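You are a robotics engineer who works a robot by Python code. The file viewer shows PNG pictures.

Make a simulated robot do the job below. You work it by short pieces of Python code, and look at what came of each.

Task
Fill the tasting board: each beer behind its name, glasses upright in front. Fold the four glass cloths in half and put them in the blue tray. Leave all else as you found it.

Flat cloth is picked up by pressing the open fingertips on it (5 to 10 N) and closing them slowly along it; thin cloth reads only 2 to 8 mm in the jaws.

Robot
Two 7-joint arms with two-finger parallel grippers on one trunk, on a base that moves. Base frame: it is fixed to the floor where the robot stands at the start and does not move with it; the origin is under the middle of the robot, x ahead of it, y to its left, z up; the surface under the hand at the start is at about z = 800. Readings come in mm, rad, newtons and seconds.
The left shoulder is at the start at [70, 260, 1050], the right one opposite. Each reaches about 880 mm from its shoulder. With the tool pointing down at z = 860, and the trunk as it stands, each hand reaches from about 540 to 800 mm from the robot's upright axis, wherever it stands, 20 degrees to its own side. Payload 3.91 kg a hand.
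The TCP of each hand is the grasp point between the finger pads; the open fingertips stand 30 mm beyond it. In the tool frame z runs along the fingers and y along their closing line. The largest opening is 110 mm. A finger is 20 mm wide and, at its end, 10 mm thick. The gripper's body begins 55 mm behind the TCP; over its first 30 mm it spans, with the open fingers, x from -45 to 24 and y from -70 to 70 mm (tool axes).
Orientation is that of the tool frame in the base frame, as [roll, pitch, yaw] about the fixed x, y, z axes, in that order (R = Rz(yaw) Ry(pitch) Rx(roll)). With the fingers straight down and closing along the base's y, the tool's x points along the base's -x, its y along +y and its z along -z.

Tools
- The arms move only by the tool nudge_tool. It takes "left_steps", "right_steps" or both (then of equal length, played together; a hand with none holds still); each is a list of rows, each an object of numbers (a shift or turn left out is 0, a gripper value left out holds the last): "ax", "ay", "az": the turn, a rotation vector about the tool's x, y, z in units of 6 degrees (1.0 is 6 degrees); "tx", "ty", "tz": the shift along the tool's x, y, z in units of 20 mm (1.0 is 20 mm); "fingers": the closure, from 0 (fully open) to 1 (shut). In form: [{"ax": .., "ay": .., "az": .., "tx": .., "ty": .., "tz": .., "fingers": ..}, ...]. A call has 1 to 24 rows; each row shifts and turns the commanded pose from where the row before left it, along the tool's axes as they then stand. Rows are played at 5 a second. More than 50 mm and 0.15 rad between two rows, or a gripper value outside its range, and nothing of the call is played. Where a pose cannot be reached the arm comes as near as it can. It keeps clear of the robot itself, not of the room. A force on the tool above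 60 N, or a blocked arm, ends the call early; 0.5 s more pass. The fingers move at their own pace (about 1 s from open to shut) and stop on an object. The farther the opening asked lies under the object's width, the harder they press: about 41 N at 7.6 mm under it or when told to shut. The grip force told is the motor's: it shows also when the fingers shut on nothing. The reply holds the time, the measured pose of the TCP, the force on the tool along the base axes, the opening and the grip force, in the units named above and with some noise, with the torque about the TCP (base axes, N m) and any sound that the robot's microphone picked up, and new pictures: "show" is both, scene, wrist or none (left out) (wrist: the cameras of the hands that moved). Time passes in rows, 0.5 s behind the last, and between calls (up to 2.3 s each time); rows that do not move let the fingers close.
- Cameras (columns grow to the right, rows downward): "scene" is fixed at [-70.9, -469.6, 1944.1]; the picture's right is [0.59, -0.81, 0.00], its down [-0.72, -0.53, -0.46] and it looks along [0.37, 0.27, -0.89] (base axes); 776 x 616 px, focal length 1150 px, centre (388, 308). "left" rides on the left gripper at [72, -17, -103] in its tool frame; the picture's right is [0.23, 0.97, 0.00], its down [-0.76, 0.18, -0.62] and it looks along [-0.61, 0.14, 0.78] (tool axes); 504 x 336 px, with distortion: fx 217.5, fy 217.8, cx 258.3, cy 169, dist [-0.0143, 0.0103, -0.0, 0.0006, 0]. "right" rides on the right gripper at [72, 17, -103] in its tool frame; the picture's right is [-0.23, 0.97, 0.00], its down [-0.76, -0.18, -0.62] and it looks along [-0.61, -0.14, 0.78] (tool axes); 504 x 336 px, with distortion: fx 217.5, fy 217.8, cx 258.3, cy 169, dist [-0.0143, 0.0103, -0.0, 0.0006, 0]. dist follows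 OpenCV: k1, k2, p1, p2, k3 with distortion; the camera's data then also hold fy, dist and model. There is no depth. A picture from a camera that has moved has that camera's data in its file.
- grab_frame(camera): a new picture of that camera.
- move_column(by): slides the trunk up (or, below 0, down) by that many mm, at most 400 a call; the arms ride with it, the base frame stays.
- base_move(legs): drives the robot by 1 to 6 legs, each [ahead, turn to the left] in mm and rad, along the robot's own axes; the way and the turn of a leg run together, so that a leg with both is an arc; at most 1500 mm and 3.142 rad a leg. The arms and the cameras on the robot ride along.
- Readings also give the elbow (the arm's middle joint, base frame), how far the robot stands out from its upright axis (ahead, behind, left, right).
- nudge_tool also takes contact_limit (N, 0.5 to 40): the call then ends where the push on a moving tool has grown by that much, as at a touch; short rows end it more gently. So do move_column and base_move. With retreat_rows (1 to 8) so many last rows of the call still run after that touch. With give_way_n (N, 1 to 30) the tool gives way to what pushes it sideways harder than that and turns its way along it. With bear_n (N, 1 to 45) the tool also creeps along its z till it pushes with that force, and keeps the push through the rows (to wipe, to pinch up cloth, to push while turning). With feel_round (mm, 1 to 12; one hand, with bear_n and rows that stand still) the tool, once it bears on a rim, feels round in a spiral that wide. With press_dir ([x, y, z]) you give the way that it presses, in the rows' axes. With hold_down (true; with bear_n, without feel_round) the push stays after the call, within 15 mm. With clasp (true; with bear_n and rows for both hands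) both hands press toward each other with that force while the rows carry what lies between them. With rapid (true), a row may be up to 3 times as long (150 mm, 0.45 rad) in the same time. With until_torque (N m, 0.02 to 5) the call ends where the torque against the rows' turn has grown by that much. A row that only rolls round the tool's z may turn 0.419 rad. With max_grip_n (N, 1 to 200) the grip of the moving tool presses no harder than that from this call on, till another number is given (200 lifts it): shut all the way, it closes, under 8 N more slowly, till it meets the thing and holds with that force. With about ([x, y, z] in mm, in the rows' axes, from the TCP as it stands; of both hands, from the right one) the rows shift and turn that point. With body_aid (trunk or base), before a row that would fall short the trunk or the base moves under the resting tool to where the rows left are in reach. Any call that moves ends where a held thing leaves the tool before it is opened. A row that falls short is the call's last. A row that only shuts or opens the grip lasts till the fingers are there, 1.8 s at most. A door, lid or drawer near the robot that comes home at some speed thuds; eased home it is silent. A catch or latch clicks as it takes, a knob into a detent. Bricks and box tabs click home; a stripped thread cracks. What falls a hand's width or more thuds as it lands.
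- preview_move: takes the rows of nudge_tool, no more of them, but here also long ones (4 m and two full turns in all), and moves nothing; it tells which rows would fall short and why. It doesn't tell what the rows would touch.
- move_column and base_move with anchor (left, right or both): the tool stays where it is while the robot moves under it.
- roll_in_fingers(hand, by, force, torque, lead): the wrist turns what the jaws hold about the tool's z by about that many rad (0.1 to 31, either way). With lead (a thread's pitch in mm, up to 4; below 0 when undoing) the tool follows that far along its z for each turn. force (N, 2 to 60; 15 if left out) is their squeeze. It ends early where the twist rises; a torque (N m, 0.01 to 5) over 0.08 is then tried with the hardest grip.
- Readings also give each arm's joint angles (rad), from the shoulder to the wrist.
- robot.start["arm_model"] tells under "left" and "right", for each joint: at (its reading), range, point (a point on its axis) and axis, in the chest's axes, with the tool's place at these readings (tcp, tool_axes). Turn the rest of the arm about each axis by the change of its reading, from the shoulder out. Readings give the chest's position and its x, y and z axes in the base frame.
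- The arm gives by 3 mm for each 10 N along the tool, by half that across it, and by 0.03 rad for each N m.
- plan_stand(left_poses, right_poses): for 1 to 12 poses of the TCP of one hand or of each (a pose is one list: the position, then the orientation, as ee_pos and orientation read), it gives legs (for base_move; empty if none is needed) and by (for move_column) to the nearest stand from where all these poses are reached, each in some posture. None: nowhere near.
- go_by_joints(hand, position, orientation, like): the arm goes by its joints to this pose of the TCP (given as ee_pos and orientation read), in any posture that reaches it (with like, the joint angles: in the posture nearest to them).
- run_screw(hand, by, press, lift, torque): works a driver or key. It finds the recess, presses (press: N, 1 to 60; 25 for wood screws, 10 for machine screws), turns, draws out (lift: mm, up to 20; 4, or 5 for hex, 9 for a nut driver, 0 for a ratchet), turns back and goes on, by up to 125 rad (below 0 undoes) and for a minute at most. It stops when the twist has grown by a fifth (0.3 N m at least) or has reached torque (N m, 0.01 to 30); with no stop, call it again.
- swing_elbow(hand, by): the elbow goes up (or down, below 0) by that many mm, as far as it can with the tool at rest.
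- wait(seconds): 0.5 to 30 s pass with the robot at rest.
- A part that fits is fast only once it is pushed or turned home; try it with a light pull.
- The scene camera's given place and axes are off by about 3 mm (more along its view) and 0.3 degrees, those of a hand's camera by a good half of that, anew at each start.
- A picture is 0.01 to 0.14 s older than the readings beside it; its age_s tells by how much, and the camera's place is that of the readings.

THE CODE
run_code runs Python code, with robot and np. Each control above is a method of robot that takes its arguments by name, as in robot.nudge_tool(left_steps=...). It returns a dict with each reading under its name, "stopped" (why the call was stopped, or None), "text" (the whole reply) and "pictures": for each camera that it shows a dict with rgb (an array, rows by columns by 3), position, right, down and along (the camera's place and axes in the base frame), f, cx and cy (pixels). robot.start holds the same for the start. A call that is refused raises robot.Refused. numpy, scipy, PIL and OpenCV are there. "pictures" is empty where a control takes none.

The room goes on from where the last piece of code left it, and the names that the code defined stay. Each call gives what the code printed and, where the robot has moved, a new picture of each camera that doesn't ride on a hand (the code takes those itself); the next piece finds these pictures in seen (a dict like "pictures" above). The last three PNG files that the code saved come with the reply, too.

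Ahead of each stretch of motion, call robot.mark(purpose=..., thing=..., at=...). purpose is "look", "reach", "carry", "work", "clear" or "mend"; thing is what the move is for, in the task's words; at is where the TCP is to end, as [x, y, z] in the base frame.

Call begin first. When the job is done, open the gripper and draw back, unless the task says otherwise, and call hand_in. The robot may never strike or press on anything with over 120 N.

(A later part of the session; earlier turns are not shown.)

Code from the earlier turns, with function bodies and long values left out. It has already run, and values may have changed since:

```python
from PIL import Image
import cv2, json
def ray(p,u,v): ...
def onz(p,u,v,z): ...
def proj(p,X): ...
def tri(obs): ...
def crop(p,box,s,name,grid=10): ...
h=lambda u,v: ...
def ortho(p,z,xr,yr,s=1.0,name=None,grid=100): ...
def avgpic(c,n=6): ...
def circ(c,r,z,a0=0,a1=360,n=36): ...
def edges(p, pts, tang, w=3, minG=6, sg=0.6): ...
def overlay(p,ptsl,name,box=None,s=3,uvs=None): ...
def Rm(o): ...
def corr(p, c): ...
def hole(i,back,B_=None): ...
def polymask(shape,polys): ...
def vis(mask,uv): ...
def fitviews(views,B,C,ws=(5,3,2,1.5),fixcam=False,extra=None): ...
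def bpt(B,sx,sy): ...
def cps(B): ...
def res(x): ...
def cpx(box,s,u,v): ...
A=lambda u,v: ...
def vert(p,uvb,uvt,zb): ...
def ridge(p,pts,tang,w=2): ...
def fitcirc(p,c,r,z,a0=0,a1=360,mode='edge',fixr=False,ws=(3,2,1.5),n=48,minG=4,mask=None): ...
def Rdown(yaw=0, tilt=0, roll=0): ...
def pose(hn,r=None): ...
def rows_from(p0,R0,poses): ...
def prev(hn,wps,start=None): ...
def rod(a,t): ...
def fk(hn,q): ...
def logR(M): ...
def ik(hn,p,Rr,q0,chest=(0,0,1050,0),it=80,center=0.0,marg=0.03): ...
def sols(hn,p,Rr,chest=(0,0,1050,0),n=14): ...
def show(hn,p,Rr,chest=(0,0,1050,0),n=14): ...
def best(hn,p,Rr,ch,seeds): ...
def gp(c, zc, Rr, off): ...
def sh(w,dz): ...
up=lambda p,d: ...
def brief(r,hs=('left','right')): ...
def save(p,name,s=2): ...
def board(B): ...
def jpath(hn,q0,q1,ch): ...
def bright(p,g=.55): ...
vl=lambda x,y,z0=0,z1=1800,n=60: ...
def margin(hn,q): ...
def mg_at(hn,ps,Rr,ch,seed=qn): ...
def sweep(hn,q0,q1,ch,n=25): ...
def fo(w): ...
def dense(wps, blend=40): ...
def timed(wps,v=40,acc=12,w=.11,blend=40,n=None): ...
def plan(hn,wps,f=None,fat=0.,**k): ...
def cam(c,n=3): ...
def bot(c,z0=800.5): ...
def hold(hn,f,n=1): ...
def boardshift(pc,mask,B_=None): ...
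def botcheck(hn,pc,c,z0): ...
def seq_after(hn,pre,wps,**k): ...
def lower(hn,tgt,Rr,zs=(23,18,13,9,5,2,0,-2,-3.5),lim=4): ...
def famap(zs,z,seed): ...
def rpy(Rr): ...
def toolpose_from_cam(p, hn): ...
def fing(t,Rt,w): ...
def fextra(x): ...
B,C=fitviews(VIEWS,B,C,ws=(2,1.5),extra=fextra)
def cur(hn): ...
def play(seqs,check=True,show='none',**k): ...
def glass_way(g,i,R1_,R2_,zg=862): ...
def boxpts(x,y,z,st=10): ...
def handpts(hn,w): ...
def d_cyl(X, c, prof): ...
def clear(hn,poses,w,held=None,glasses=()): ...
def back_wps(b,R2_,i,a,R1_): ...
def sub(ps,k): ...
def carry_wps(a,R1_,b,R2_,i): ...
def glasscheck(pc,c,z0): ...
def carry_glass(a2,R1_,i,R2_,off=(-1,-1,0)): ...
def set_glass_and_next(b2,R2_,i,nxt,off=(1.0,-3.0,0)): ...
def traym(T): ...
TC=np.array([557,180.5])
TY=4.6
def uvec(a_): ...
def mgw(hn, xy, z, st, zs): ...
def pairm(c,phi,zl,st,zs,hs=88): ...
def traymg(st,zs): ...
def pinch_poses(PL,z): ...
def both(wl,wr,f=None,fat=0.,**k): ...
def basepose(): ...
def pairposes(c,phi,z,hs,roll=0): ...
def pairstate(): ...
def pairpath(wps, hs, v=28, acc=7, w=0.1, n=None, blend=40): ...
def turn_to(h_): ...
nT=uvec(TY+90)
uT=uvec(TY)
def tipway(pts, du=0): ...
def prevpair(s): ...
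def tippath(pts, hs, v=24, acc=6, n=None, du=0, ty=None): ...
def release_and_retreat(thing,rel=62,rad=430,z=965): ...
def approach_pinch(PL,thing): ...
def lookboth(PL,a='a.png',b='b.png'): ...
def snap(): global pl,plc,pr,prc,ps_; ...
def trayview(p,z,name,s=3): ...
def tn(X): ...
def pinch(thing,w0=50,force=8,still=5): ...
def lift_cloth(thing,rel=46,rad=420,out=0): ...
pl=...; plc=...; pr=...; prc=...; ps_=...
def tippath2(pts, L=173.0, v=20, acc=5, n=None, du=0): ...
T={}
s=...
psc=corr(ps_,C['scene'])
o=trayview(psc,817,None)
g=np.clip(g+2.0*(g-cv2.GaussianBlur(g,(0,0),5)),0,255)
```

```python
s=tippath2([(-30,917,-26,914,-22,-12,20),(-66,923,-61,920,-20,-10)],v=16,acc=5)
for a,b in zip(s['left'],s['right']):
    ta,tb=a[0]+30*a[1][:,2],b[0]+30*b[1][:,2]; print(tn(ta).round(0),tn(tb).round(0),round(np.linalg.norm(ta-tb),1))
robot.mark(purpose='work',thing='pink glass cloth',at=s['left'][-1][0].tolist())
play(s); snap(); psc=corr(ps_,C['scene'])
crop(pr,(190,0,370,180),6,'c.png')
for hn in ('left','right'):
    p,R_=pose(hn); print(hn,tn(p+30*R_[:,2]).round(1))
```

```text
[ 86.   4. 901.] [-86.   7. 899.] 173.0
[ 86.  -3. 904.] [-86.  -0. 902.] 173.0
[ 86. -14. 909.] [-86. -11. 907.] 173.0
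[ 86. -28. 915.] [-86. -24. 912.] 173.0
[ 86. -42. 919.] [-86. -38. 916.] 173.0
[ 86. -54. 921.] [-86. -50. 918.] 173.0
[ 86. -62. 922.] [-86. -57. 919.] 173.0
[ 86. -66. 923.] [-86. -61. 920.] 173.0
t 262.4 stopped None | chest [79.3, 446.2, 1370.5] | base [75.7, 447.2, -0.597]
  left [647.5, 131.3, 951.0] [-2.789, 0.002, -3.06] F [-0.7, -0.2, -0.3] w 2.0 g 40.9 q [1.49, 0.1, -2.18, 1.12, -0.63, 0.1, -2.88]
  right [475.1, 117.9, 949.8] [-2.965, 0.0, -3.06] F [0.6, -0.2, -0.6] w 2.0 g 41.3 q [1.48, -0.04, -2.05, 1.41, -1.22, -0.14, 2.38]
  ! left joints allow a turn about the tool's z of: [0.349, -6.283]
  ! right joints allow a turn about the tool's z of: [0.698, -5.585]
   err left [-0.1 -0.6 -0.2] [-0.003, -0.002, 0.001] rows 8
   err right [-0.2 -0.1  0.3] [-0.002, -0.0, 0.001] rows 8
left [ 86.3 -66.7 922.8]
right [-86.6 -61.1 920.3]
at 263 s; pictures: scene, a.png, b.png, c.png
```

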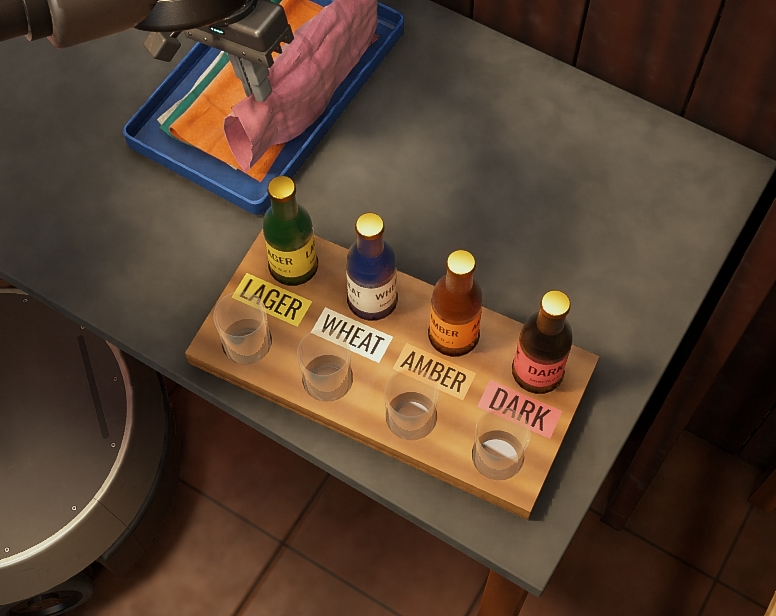

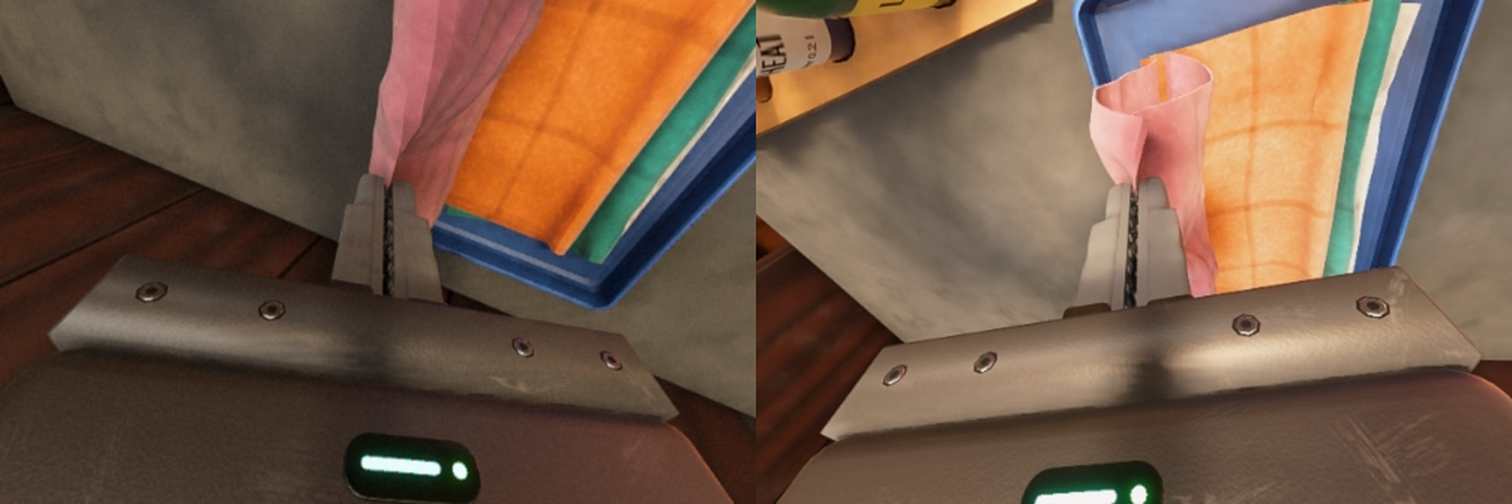

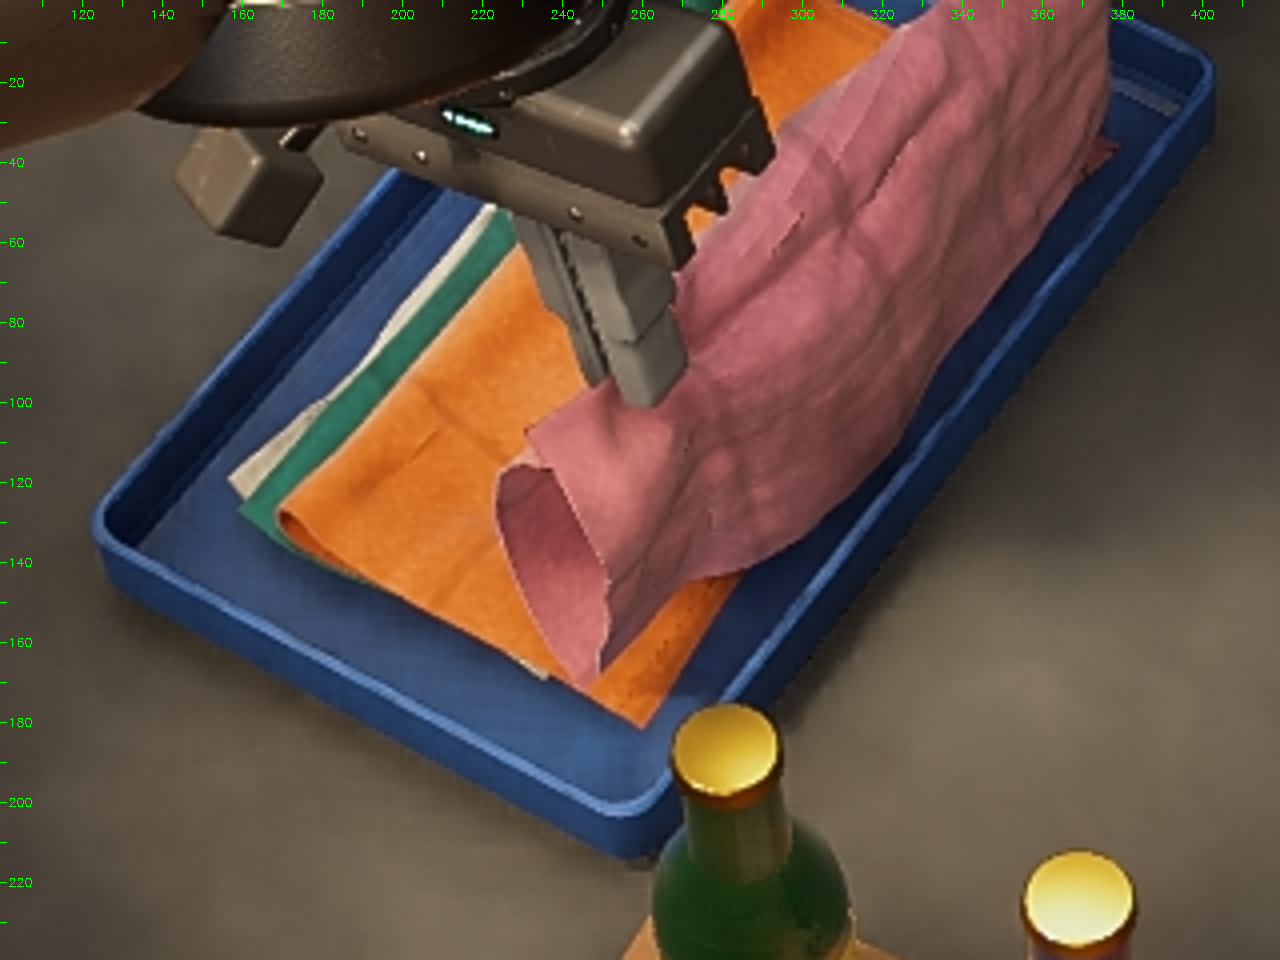

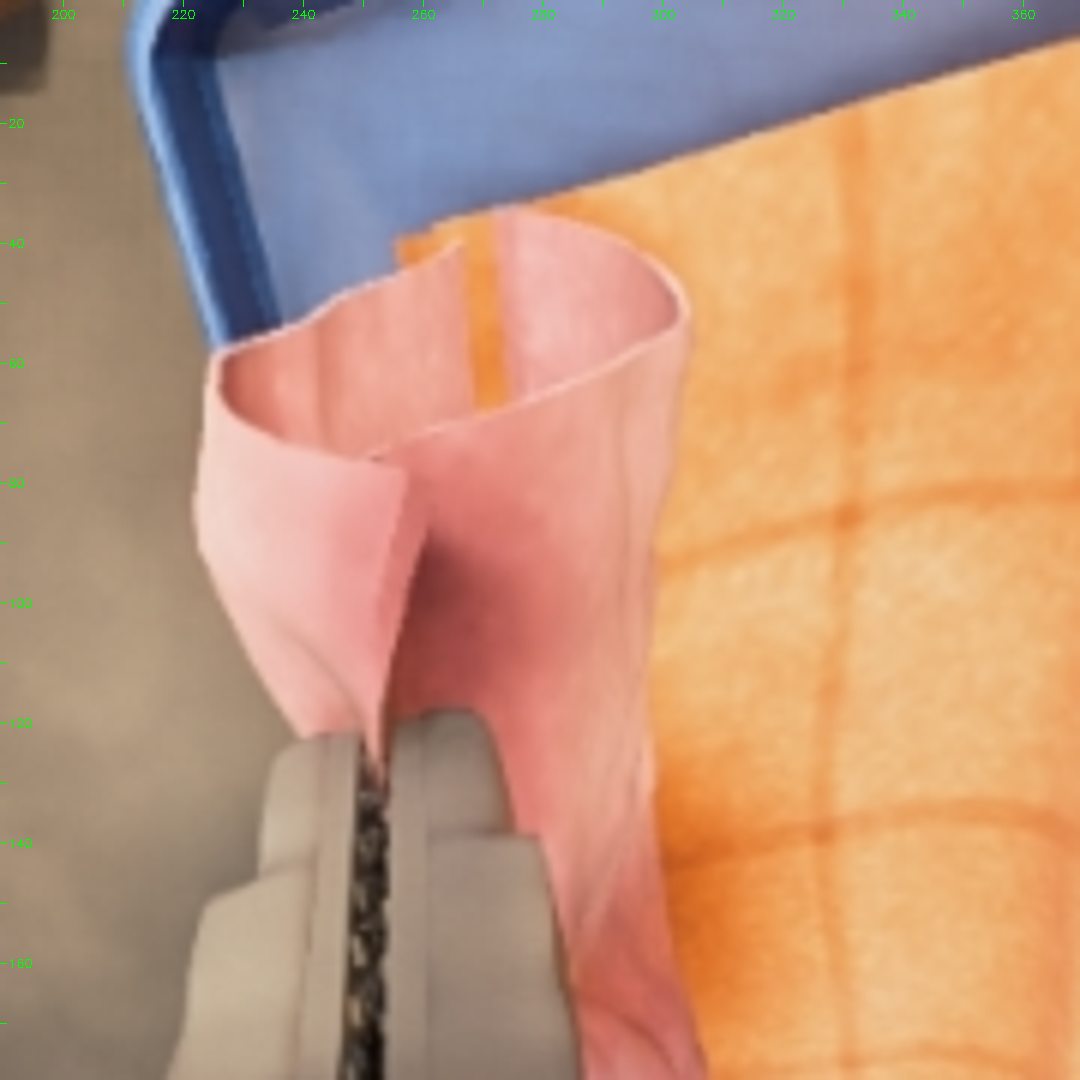

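```python
s=tippath2([(-57,912,-49,909,-21,-11),(-28,885,-19,885,-23,-13),(1,860,11,861,-24,-14),(22,842,33,842,-25,-15),(31,838,42,838,-25,-16)],v=16,acc=5)
for a,b in zip(s['left'],s['right']):
    ta,tb=a[0]+30*a[1][:,2],b[0]+30*b[1][:,2]; print(tn(ta).round(0),tn(tb).round(0),round(np.linalg.norm(ta-tb),1))
robot.mark(purpose='work',thing='pink glass cloth',at=s['left'][-1][0].tolist())
play(s); snap(); psc=corr(ps_,C['scene'])
o=trayview(psc,819,None); g=o.astype('f4'); g=np.clip(g+2.0*(g-cv2.GaussianBlur(g,(0,0),5)),0,255); Image.fromarray(g.astype('u1')).save('c.png')
for hn in ('left','right'):
    p,R_=pose(hn); print(hn,tn(p+30*R_[:,2]).round(1))
```

```text
[ 86. -63. 920.] [-86. -58. 917.] 173.0
[ 86. -57. 913.] [-86. -51. 911.] 173.0
[ 86. -48. 904.] [-86. -41. 902.] 173.0
[ 86. -37. 893.] [-86. -28. 893.] 173.0
[ 86. -25. 883.] [-86. -16. 883.] 173.0
[ 86. -14. 873.] [-86.  -4. 873.] 173.0
[ 86.  -2. 863.] [-86.   8. 863.] 173.0
[ 86.   9. 853.] [-86.  20. 853.] 173.0
[ 86.  20. 845.] [-86.  31. 845.] 173.0
[ 86.  27. 840.] [-86.  38. 840.] 173.0
[ 86.  31. 838.] [-86.  42. 838.] 173.0
t 265.1 stopped None | chest [79.2, 445.9, 1371.5] | base [75.7, 447.2, -0.597]
  left [639.3, 230.7, 865.5] [-2.702, 0.003, -3.06] F [-1.3, -0.5, -0.2] w 2.0 g 40.5 q [1.35, 0.34, -2.24, 1.35, -0.36, -0.13, -3.02]
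  right [466.5, 223.1, 867.0] [-2.864, 0.005, -3.063] F [1.2, -0.3, -0.1] w 2.0 g 41.0 q [1.24, -0.33, -2.12, 1.14, -1.26, -0.29, 2.47]
  ! left joints allow a turn about the tool's z of: [0.175, -6.283]
  ! right joints allow a turn about the tool's z of: [0.698, -5.585]
   err left [-0.2 -0.3  0.3] [-0.003, -0.003, 0.001] rows 11
   err right [-0.4 -0.6  0.2] [0.002, -0.005, -0.002] rows 11
left [ 86.2  30.7 838.4]
right [-86.7  41.5 838.1]
at 265 s; pictures: scene, a.png, b.png, c.png
```

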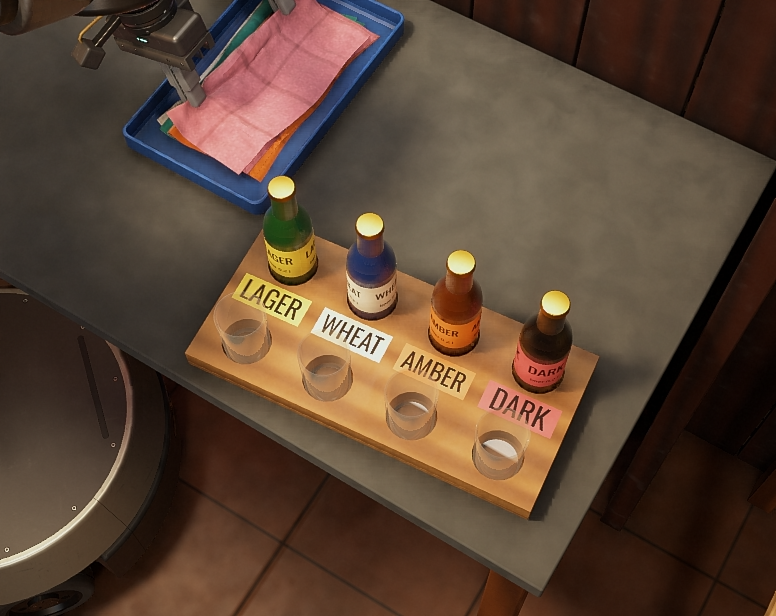

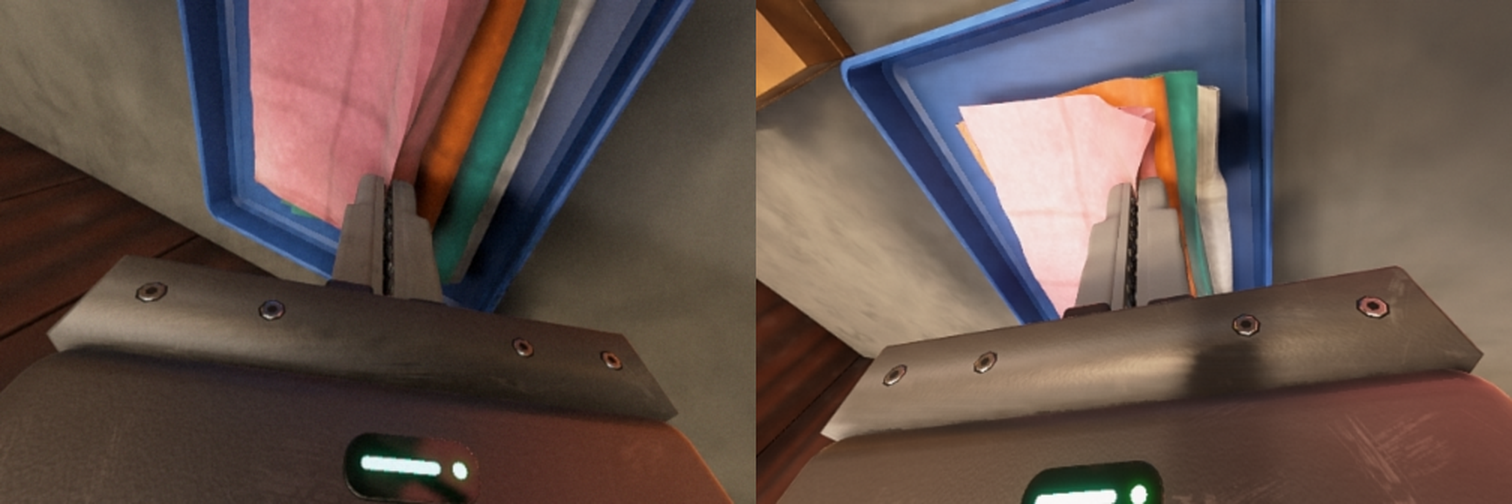

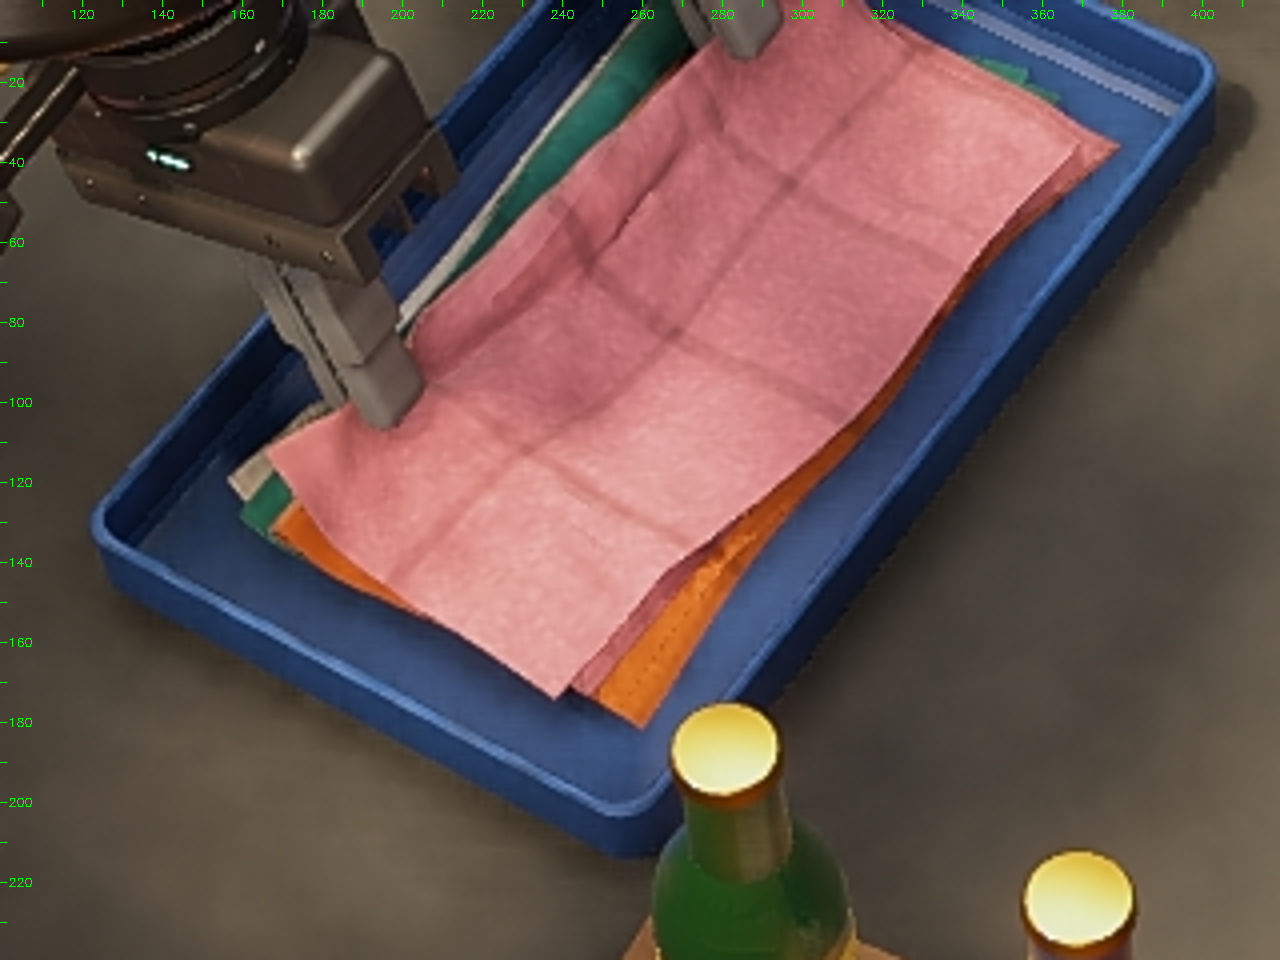

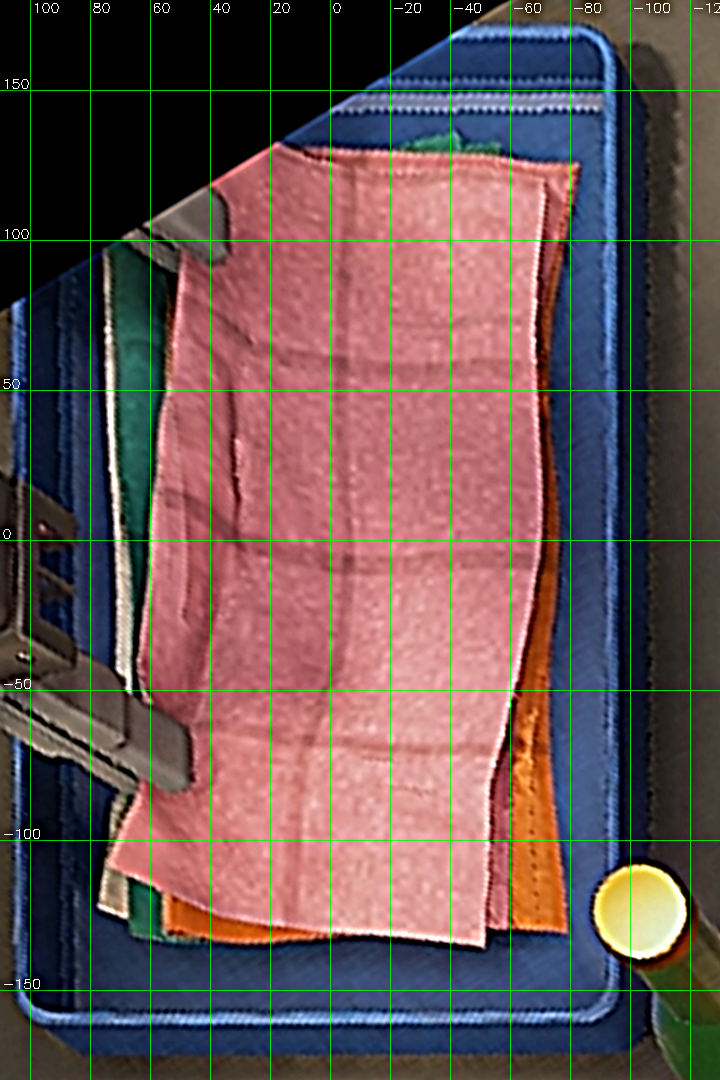

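```python
bp,hd=basepose(); print(bp,hd)
def retreat(rad,z,rel,dh=0):
    PPn=pairposes(bp+rad*uvec(hd+dh),hd+rel,z,92)
    return PPn,both(*[[(up(cur(hn)[0],75)+[*(6*nT),0],cur(hn)[1],40),PPn[hn]] for hn in ('left','right')],f=0.,fat=.35,v=34,acc=7)
for a in ((410,1030,62,6),(400,1040,55,8),(430,1030,55,6),(430,1020,62,0)):
    PPn,s=retreat(*a)
    kw={hn+'_steps':rows_from(*cur(hn),s[hn]) for hn in s}
    print(a,PPn['left'][0].round(0),PPn['right'][0].round(0),len(s['left']),[x[2] for x in s['left']],robot.preview_move(**kw)['text'][:400])
```

```text
[ 75.7 447.2] -34.20558036931015
(410, 1030, 62, 6) [ 518.  296. 1030.] [ 356.  211. 1030.] 12 [None, None, None, None, None, 0.0, 0.0, 0.0, 0.0, 0.0, 0.0, 0.0] every row is in reach
(400, 1040, 55, 8) [ 521.  303. 1040.] [ 349.  238. 1040.] 12 [None, None, None, None, None, 0.0, 0.0, 0.0, 0.0, 0.0, 0.0, 0.0] every row is in reach
(430, 1030, 55, 6) [ 541.  277. 1030.] [ 369.  211. 1030.] 12 [None, None, None, None, None, 0.0, 0.0, 0.0, 0.0, 0.0, 0.0, 0.0] every row is in reach
(430, 1020, 62, 0) [ 513.  248. 1020.] [ 350.  163. 1020.] 12 [None, None, None, None, None, 0.0, 0.0, 0.0, 0.0, 0.0, 0.0, 0.0] every row is in reach
at 265 s; pictures: scene
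```

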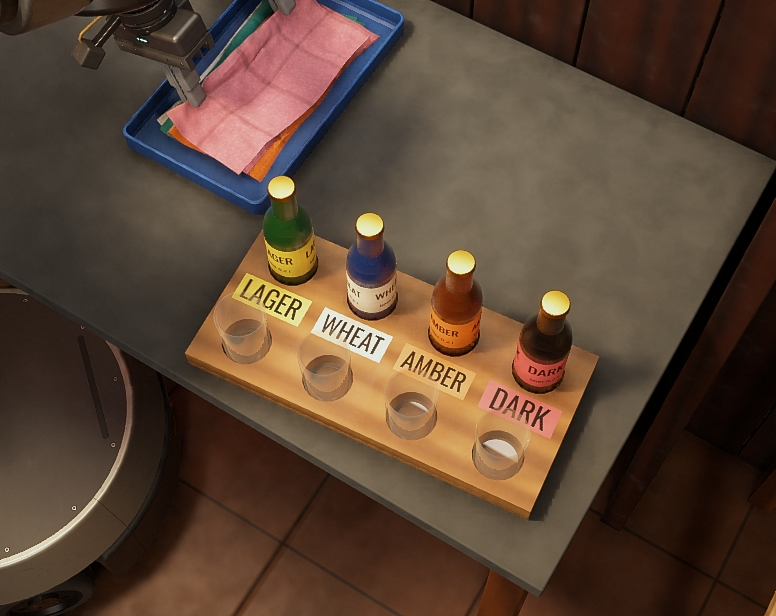

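```python
PPn,s=retreat(410,1020,62,6)
robot.mark(purpose='clear',thing='pink glass cloth',at=PPn['left'][0].tolist())
r=play({hn:hold(hn,fo(26)) for hn in ('left','right')})
PPn,s=retreat(410,1020,62,6)
r=play(s); print(r['text'][:1500])
snap(); psc=corr(ps_,C['scene'])
Image.fromarray(np.hstack([trayview(psc,822,None),trayview(plc,822,None),trayview(prc,822,None)])).resize((1620,810),Image.LANCZOS).save('c.png')
```

```text
t 265.8 stopped None | chest [79.2, 446.2, 1371.5] | base [75.7, 447.2, -0.597]
  left [639.6, 230.7, 865.3] [-2.702, 0.003, -3.06] F [0.3, -0.7, -0.3] w 26.1 g 0.0 q [1.35, 0.34, -2.24, 1.35, -0.36, -0.13, -3.02]
  right [466.1, 223.9, 866.8] [-2.866, 0.005, -3.063] F [-0.4, -0.5, -0.4] w 26.1 g 0.1 q [1.24, -0.33, -2.12, 1.14, -1.26, -0.29, 2.47]
  ! left joints allow a turn about the tool's z of: [0.175, -6.283]
  ! right joints allow a turn about the tool's z of: [0.698, -5.585]
   err left [ 0.1 -0.3  0.1] [-0.003, -0.003, 0.001] rows 1
   err right [-0.8  0.2 -0. ] [0.004, -0.005, -0.002] rows 1
t 268.5 stopped None | chest [79.1, 445.9, 1369.1] | base [75.7, 447.2, -0.597]
  left [518.0, 295.5, 1020.2] [-3.14, 0.002, -2.655] F [0.6, 0.4, -0.4] w 109.9 g 0.1 q [1.72, 0.24, -2.12, 1.94, -1.04, -0.05, -1.97]
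  right [354.9, 210.3, 1020.0] [-3.14, 0.0, -2.651] F [0.0, -0.5, -0.3] w 109.9 g 0.0 q [1.62, 0.01, -1.97, 2.08, -1.2, -0.15, 2.51]
  ! left joints allow a turn about the tool's z of: [1.047, -5.061]
  ! right joints allow a turn about the tool's z of: [0.524, -5.585]
   err left [-0.4 -0.8  0.2] [-0.0, -0.003, 0.001] rows 12
   err right [-0.7 -0.2  0. ] [-0.001, -0.001, 0.005] rows 12
time: 268.5
left_ee_pos: [518.0, 295.5, 1020.2]
left_orientation: [-3.14, 0.002, -2.655]
left_force: [0.6, 0.4, -0.4]
left_ft_torque: [-0.05, 0.08, 0.0]
left_gripper_width: 109.9
left_grip_force: 0.1
left_joint angles: [1.716, 0.236, -2.122, 1.944, -1.038, -0.051, -1.974]
left_elbow: [626.0, 465.0, 1407.0]
right_ee_pos: [354.9, 210.3, 1020.0]
right_orientation: [-3.14, 0.0, -2.651]
right_force: [0.0, -0.5, -0.3]
right_ft_torque: [0.07, 0.0, 0.0]
right_gripper_width: 109.9
right_grip_force: 0.0
right_joint angles: [1.62, 0.014, -1.97, 2.077, -1.197, -0.147, 2.512]
right_elbow: [317.0, -2.0, 1376.0]
left joints allow a turn about the tool's z of: [1.047, -5.061]
right joints allow a turn about the tool's z of: [0.524, -5.585]
trunk travel left (down, up): [-881.0, 59.0]
robot x, y, heading: [75.7, 447.2, -0.597]
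stands out: [520.0, 280.0, 390.0, 330.0]
chest position: [79.1, 445.9, 1369.1]
chest axes: [[0.8273, -0.5617, -0.0003], [0.5617, 0.8273, 0.0001], [0.0002, -0.0002, 1.0]]
at 269 s; pictures: scene, a.png, b.png, c.png
```

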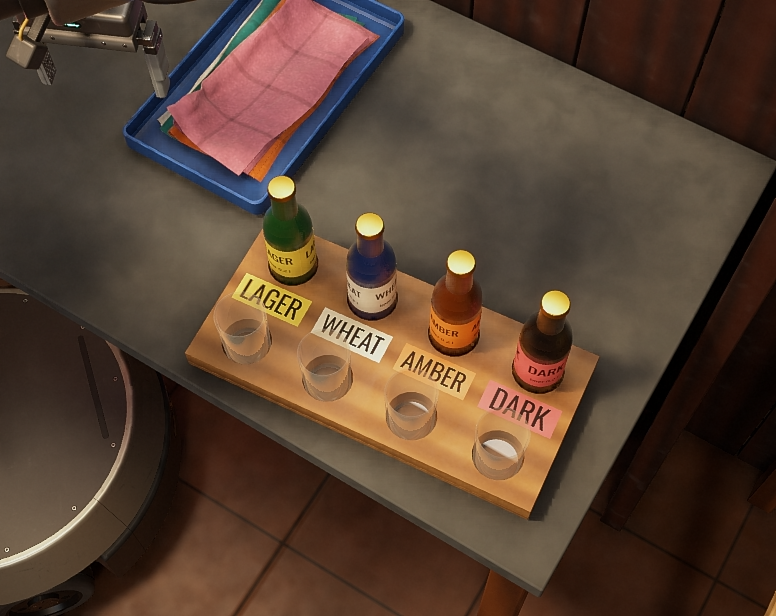

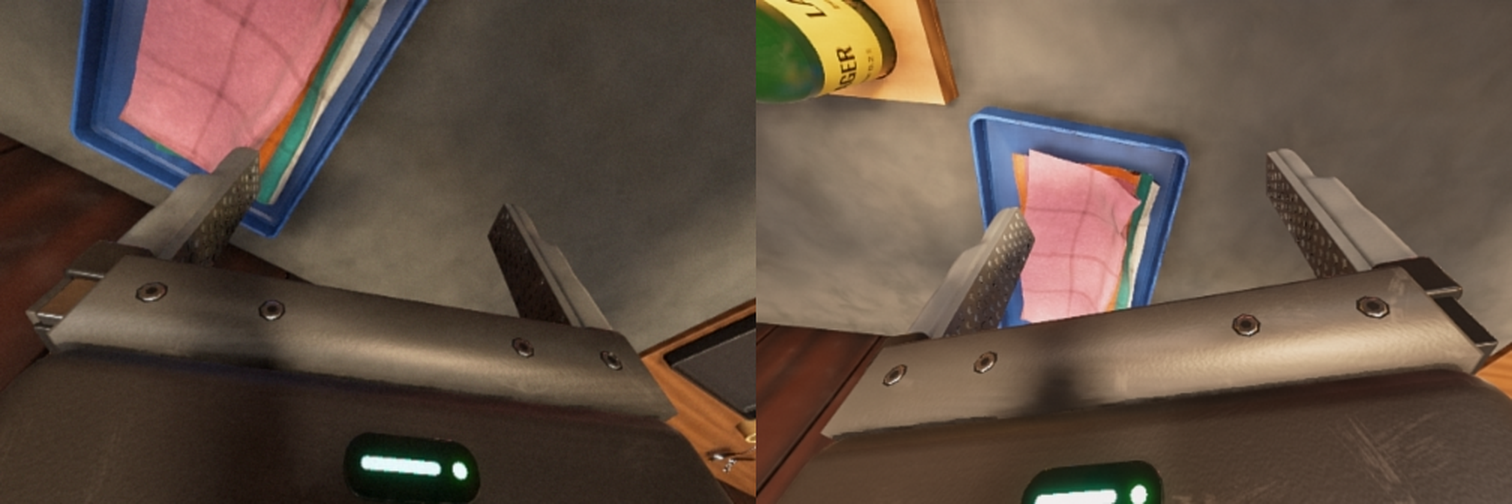

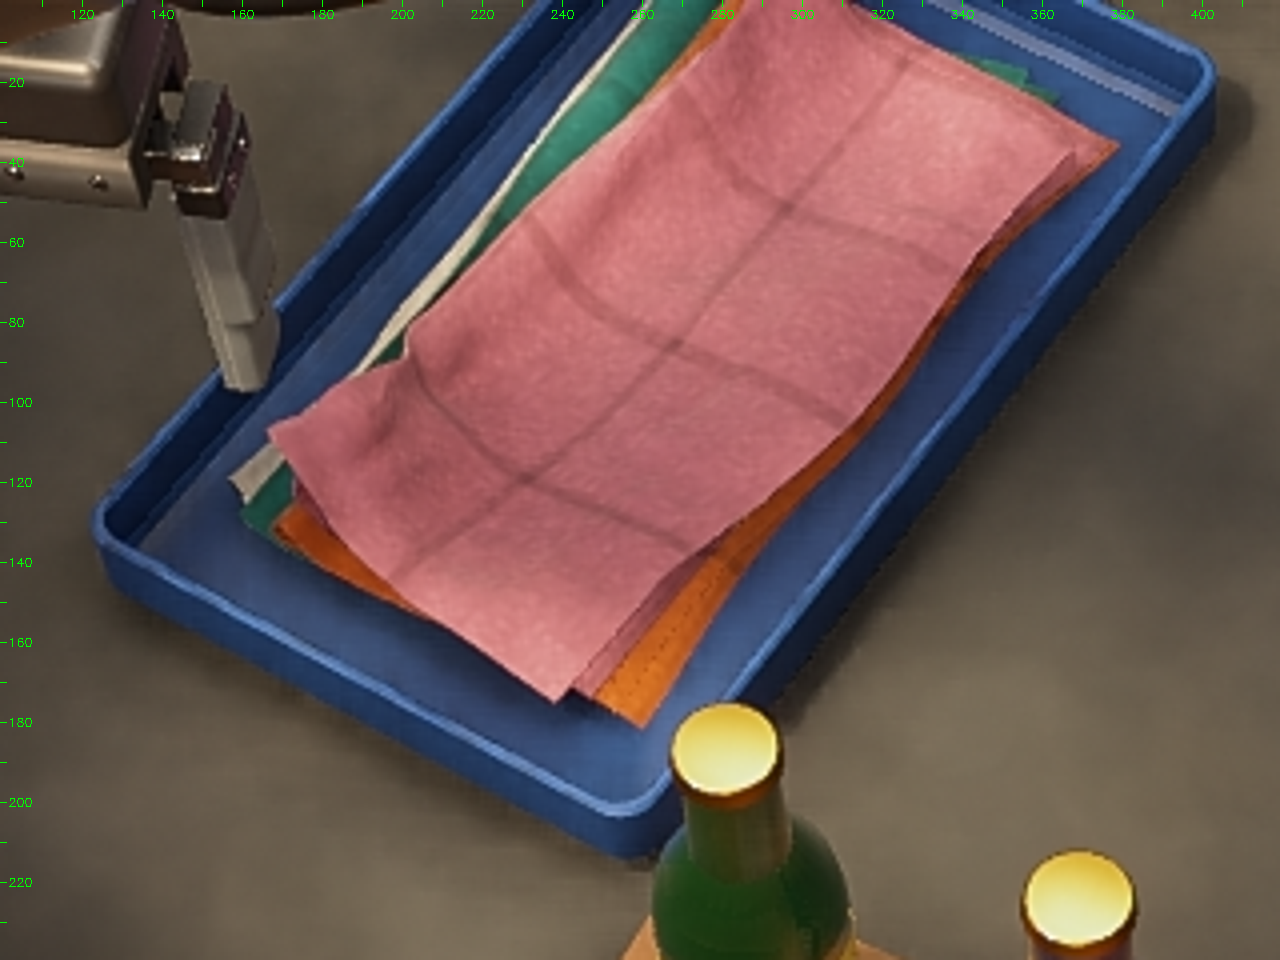

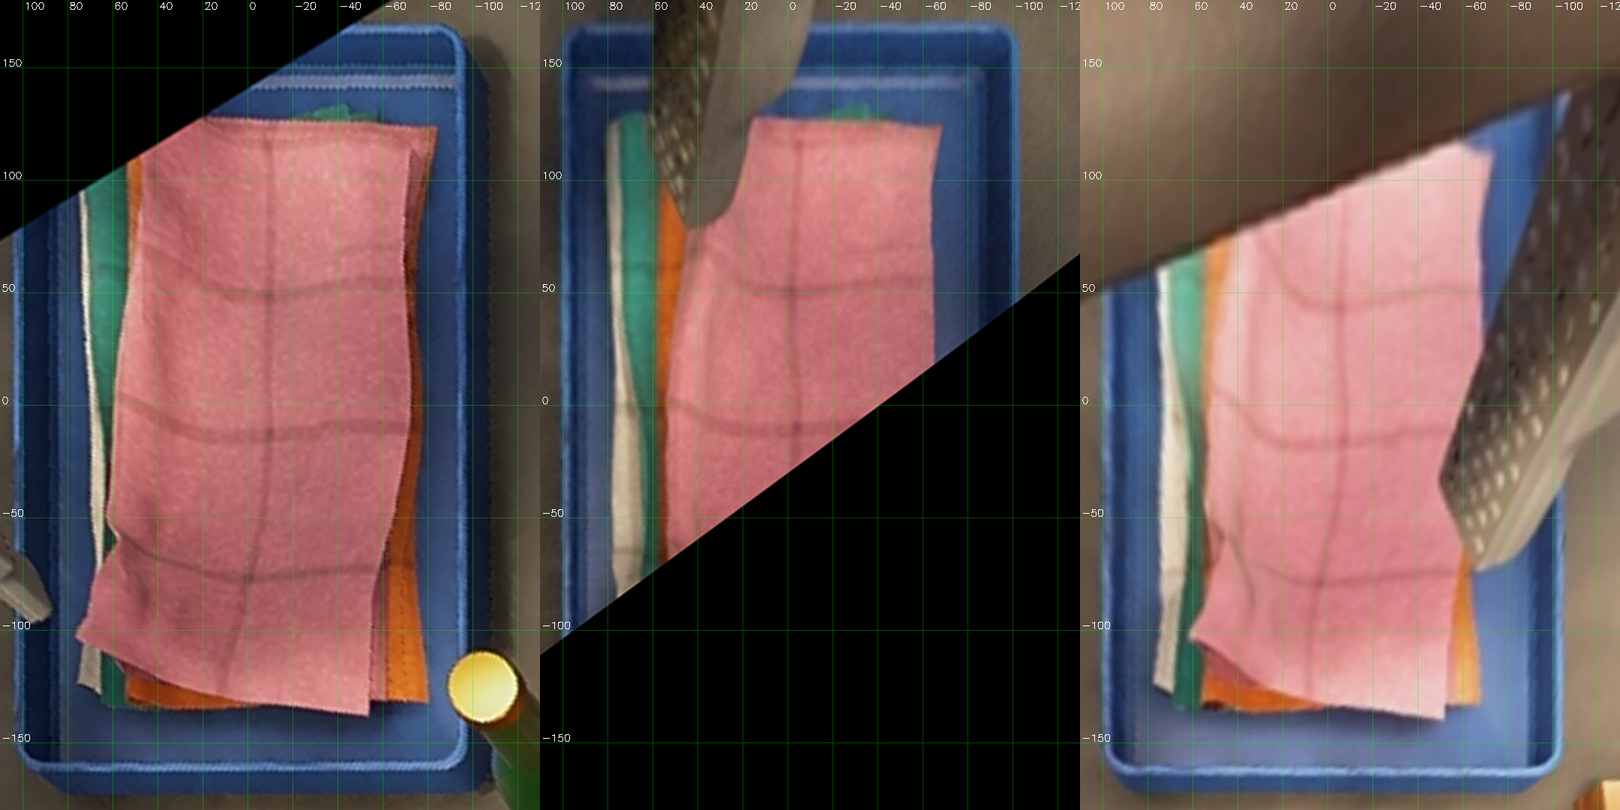

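```python
pr,prc=cam('right'); pl,plc=cam('left'); ps_=avgpic('scene',5); psc=corr(ps_,C['scene'])
crop(pr,(160,90,290,220),8,'a.png'); crop(ps_,(145,50,255,170),9,'b.png'); crop(pl,(110,0,280,160),6,'c.png')
```

```text
at 269 s; pictures: a.png, b.png, c.png
```

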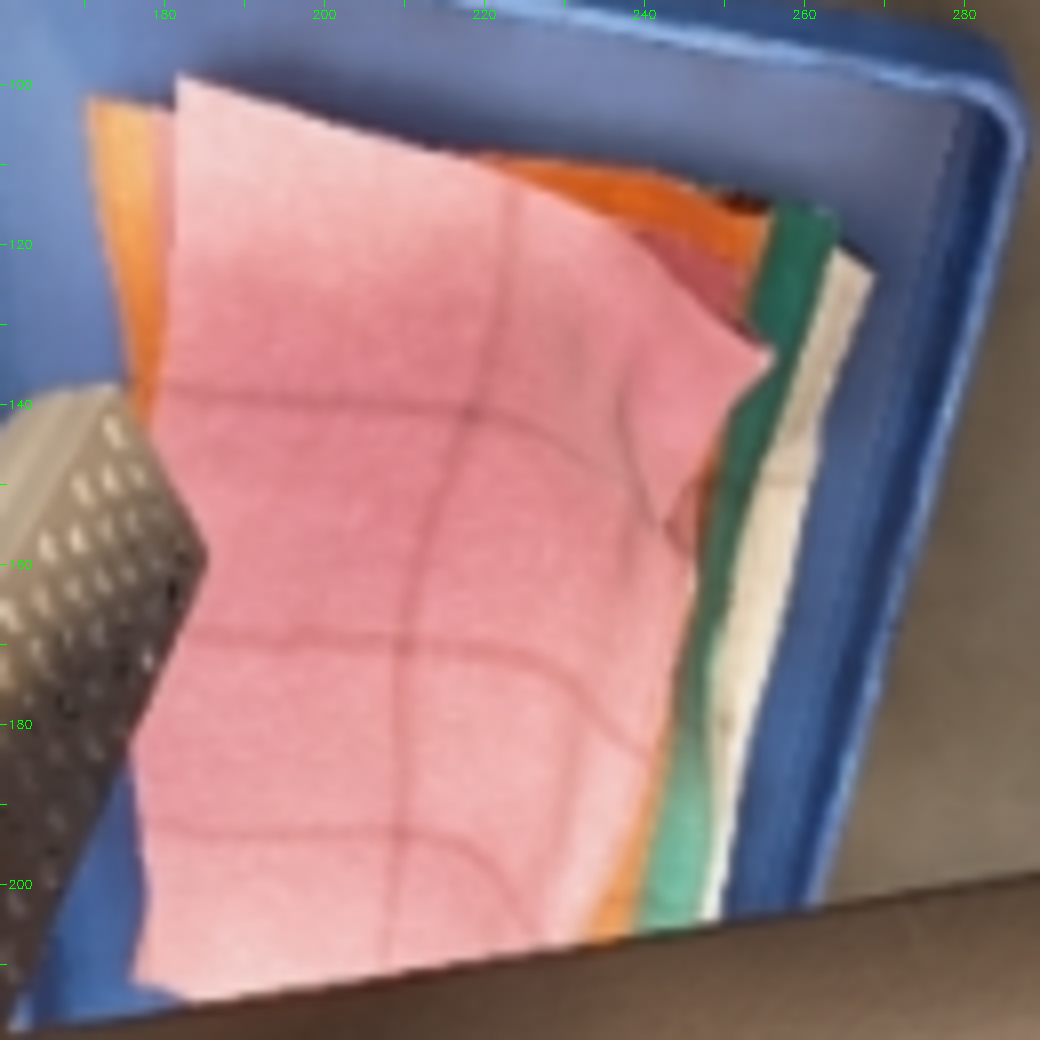

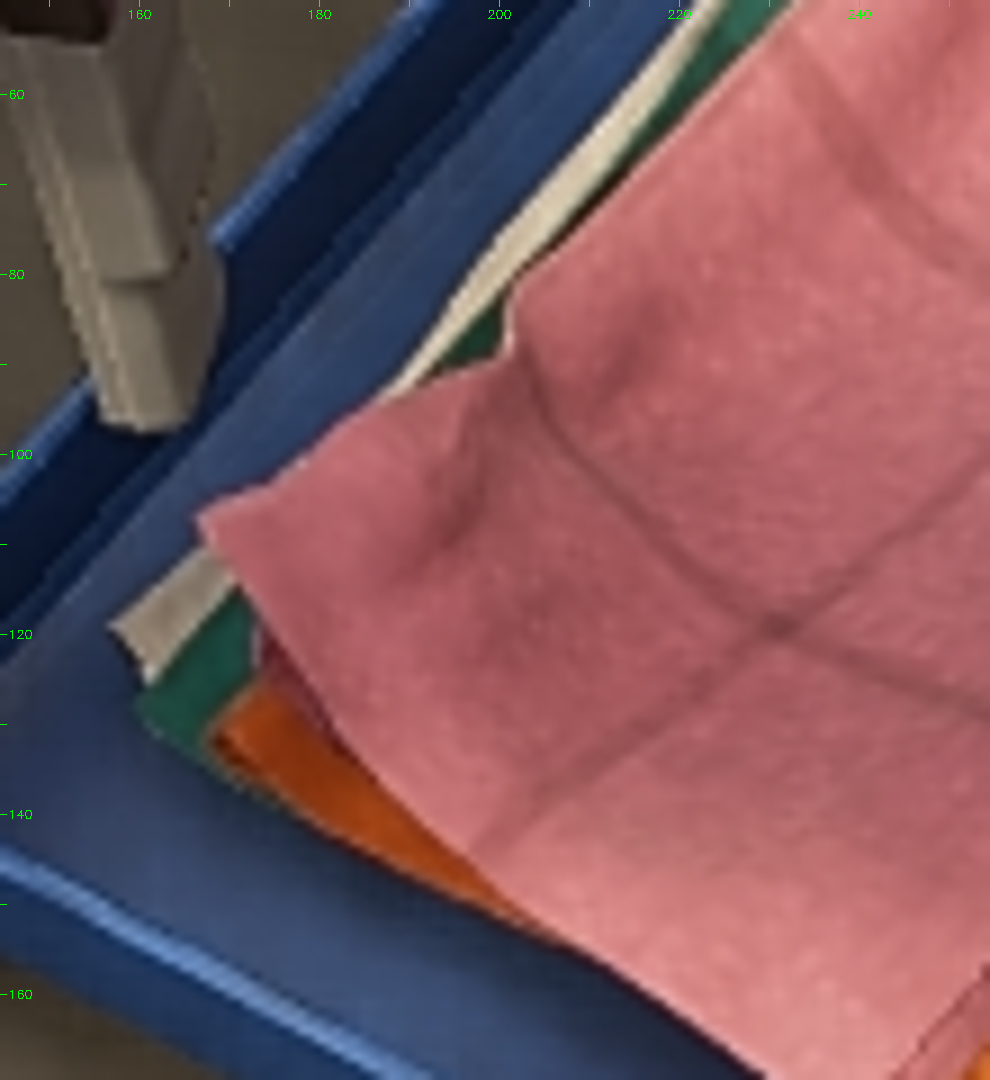

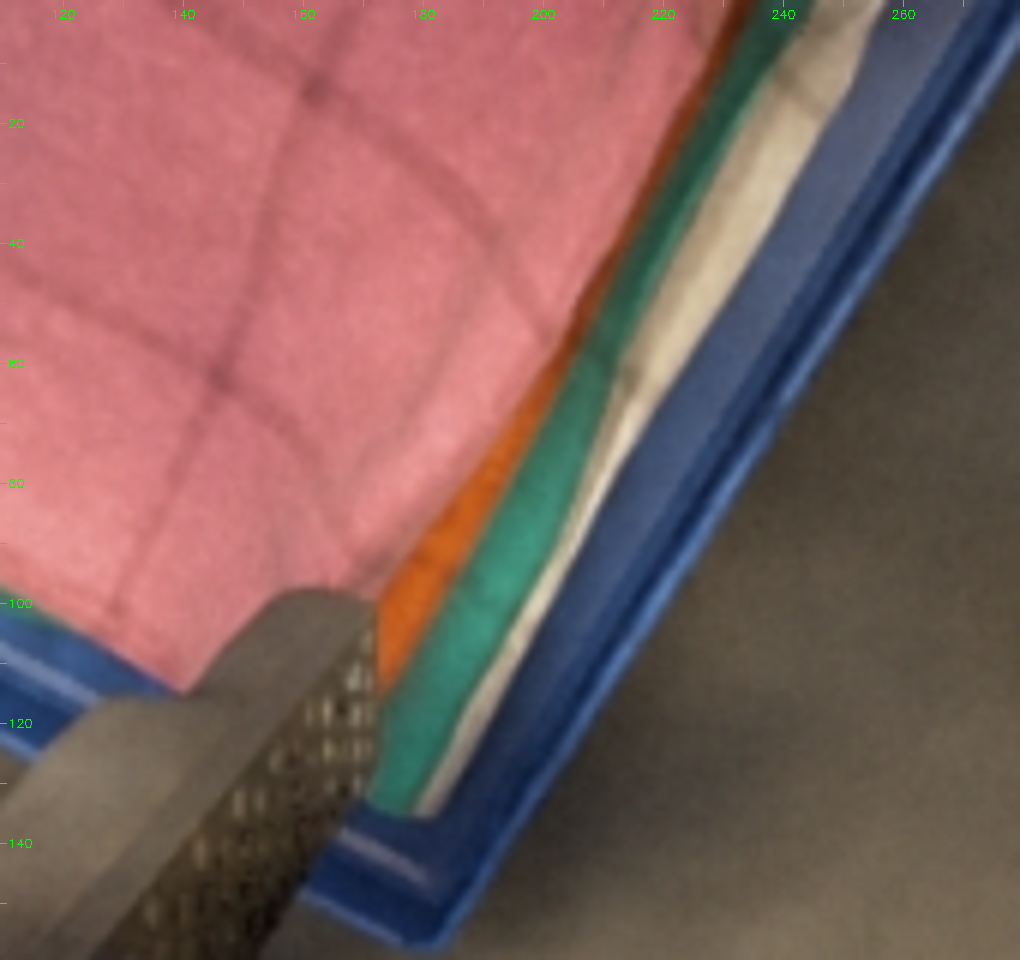

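```python
for nm,a,b in (('fold near corner',(200,517),(773,352)),('kink',(515,350),(665,522)),('stripe cross',(778,625),(472,412)),('stripe edge',(478,858),(515,183)),('orange fold corner',(212,738),(770,212)),('white corner',(110,626),(873,275))):
    X,e=tri([(psc,*cpx((145,50),9,*a)),(prc,*cpx((160,90),8,*b))]); print(nm,e,tn(X).round(1))
for nm,a,b in (('mid cross',(675,345),(405,647)),('far cross',(790,208),(397,830)),('top near corner',(556,702),(180,75))):
    X,e=tri([(psc,*cpx((100,0),4,*a)),(prc,*cpx((160,90),8,*b))]); print(nm,e,tn(X).round(1))
for nm,a,b in (('mid cross',(675,345),(318,90)),('far cross',(790,208),(220,378)),('mid fold',(530,218),(487,240)),('far fold',(682,85),(335,490))):
    X,e=tri([(psc,*cpx((100,0),4,*a)),(plc,*cpx((110,0),6,*b))]); print(nm,e,tn(X).round(1))
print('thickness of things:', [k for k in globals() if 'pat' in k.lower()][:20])
```

```text
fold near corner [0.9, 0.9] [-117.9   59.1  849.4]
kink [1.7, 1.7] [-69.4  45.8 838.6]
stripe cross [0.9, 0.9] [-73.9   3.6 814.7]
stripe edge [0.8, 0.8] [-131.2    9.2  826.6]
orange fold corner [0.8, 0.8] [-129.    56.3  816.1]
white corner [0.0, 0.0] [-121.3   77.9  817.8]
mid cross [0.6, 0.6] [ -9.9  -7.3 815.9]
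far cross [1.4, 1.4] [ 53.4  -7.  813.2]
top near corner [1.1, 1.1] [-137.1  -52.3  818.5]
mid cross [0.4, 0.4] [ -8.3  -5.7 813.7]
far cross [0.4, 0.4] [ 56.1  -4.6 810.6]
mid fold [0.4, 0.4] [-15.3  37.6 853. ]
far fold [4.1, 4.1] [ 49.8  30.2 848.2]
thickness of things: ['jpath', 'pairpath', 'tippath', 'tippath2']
at 269 s; pictures: none, as the robot has not moved
```

```python
def tp(u,n,z,roll):
    R_=Rdown(TY,0,roll); return (np.array([*(TC+n*nT+u*uT),z])-30*R_[:,2],R_)
A={'left':tp(95,31,862,-10),'right':tp(-98,46,862,-10)}
B={'left':tp(95,41,813,-10),'right':tp(-98,60,813,-10)}
s=both(*[[(up(A[hn][0],55)-[*(6*nT),0],A[hn][1],40),A[hn]] for hn in ('left','right')],f=1.,fat=0.,v=34,acc=7)
s2={hn:[(A[hn][0]+(B[hn][0]-A[hn][0])*k/10,A[hn][1],None) for k in range(1,11)] for hn in A}
print(len(s['left']))
kw={hn+'_steps':rows_from(*cur(hn),s[hn]+s2[hn][1::2]) for hn in s}
print(robot.preview_move(**kw)['text'])
for a,b in zip(s['left'],s['right']):
    ta,tb=a[0]+30*a[1][:,2],b[0]+30*b[1][:,2]; print(tn(ta).round(0),tn(tb).round(0),a[2])
```

```text
11
every row is in reach
[-25. 116. 988.] [-195.   46.  987.] 1.0
[-16. 109. 982.] [-187.   45.  982.] 1.0
[ -2.  98. 974.] [-175.   45.  973.] 1.0
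[ 17.  84. 963.] [-158.   44.  961.] 1.0
[ 40.  67. 949.] [-138.   42.  946.] 1.0
[ 65.  48. 935.] [-118.   41.  930.] 1.0
[ 82.  35. 920.] [-107.   41.  914.] 1.0
[ 93.  29. 898.] [-99.  43. 893.] 1.0
[ 95.  29. 879.] [-98.  44. 877.] 1.0
[ 95.  30. 867.] [-98.  45. 867.] 1.0
[ 95.  31. 862.] [-98.  46. 862.] 1.0
at 269 s; pictures: scene
```

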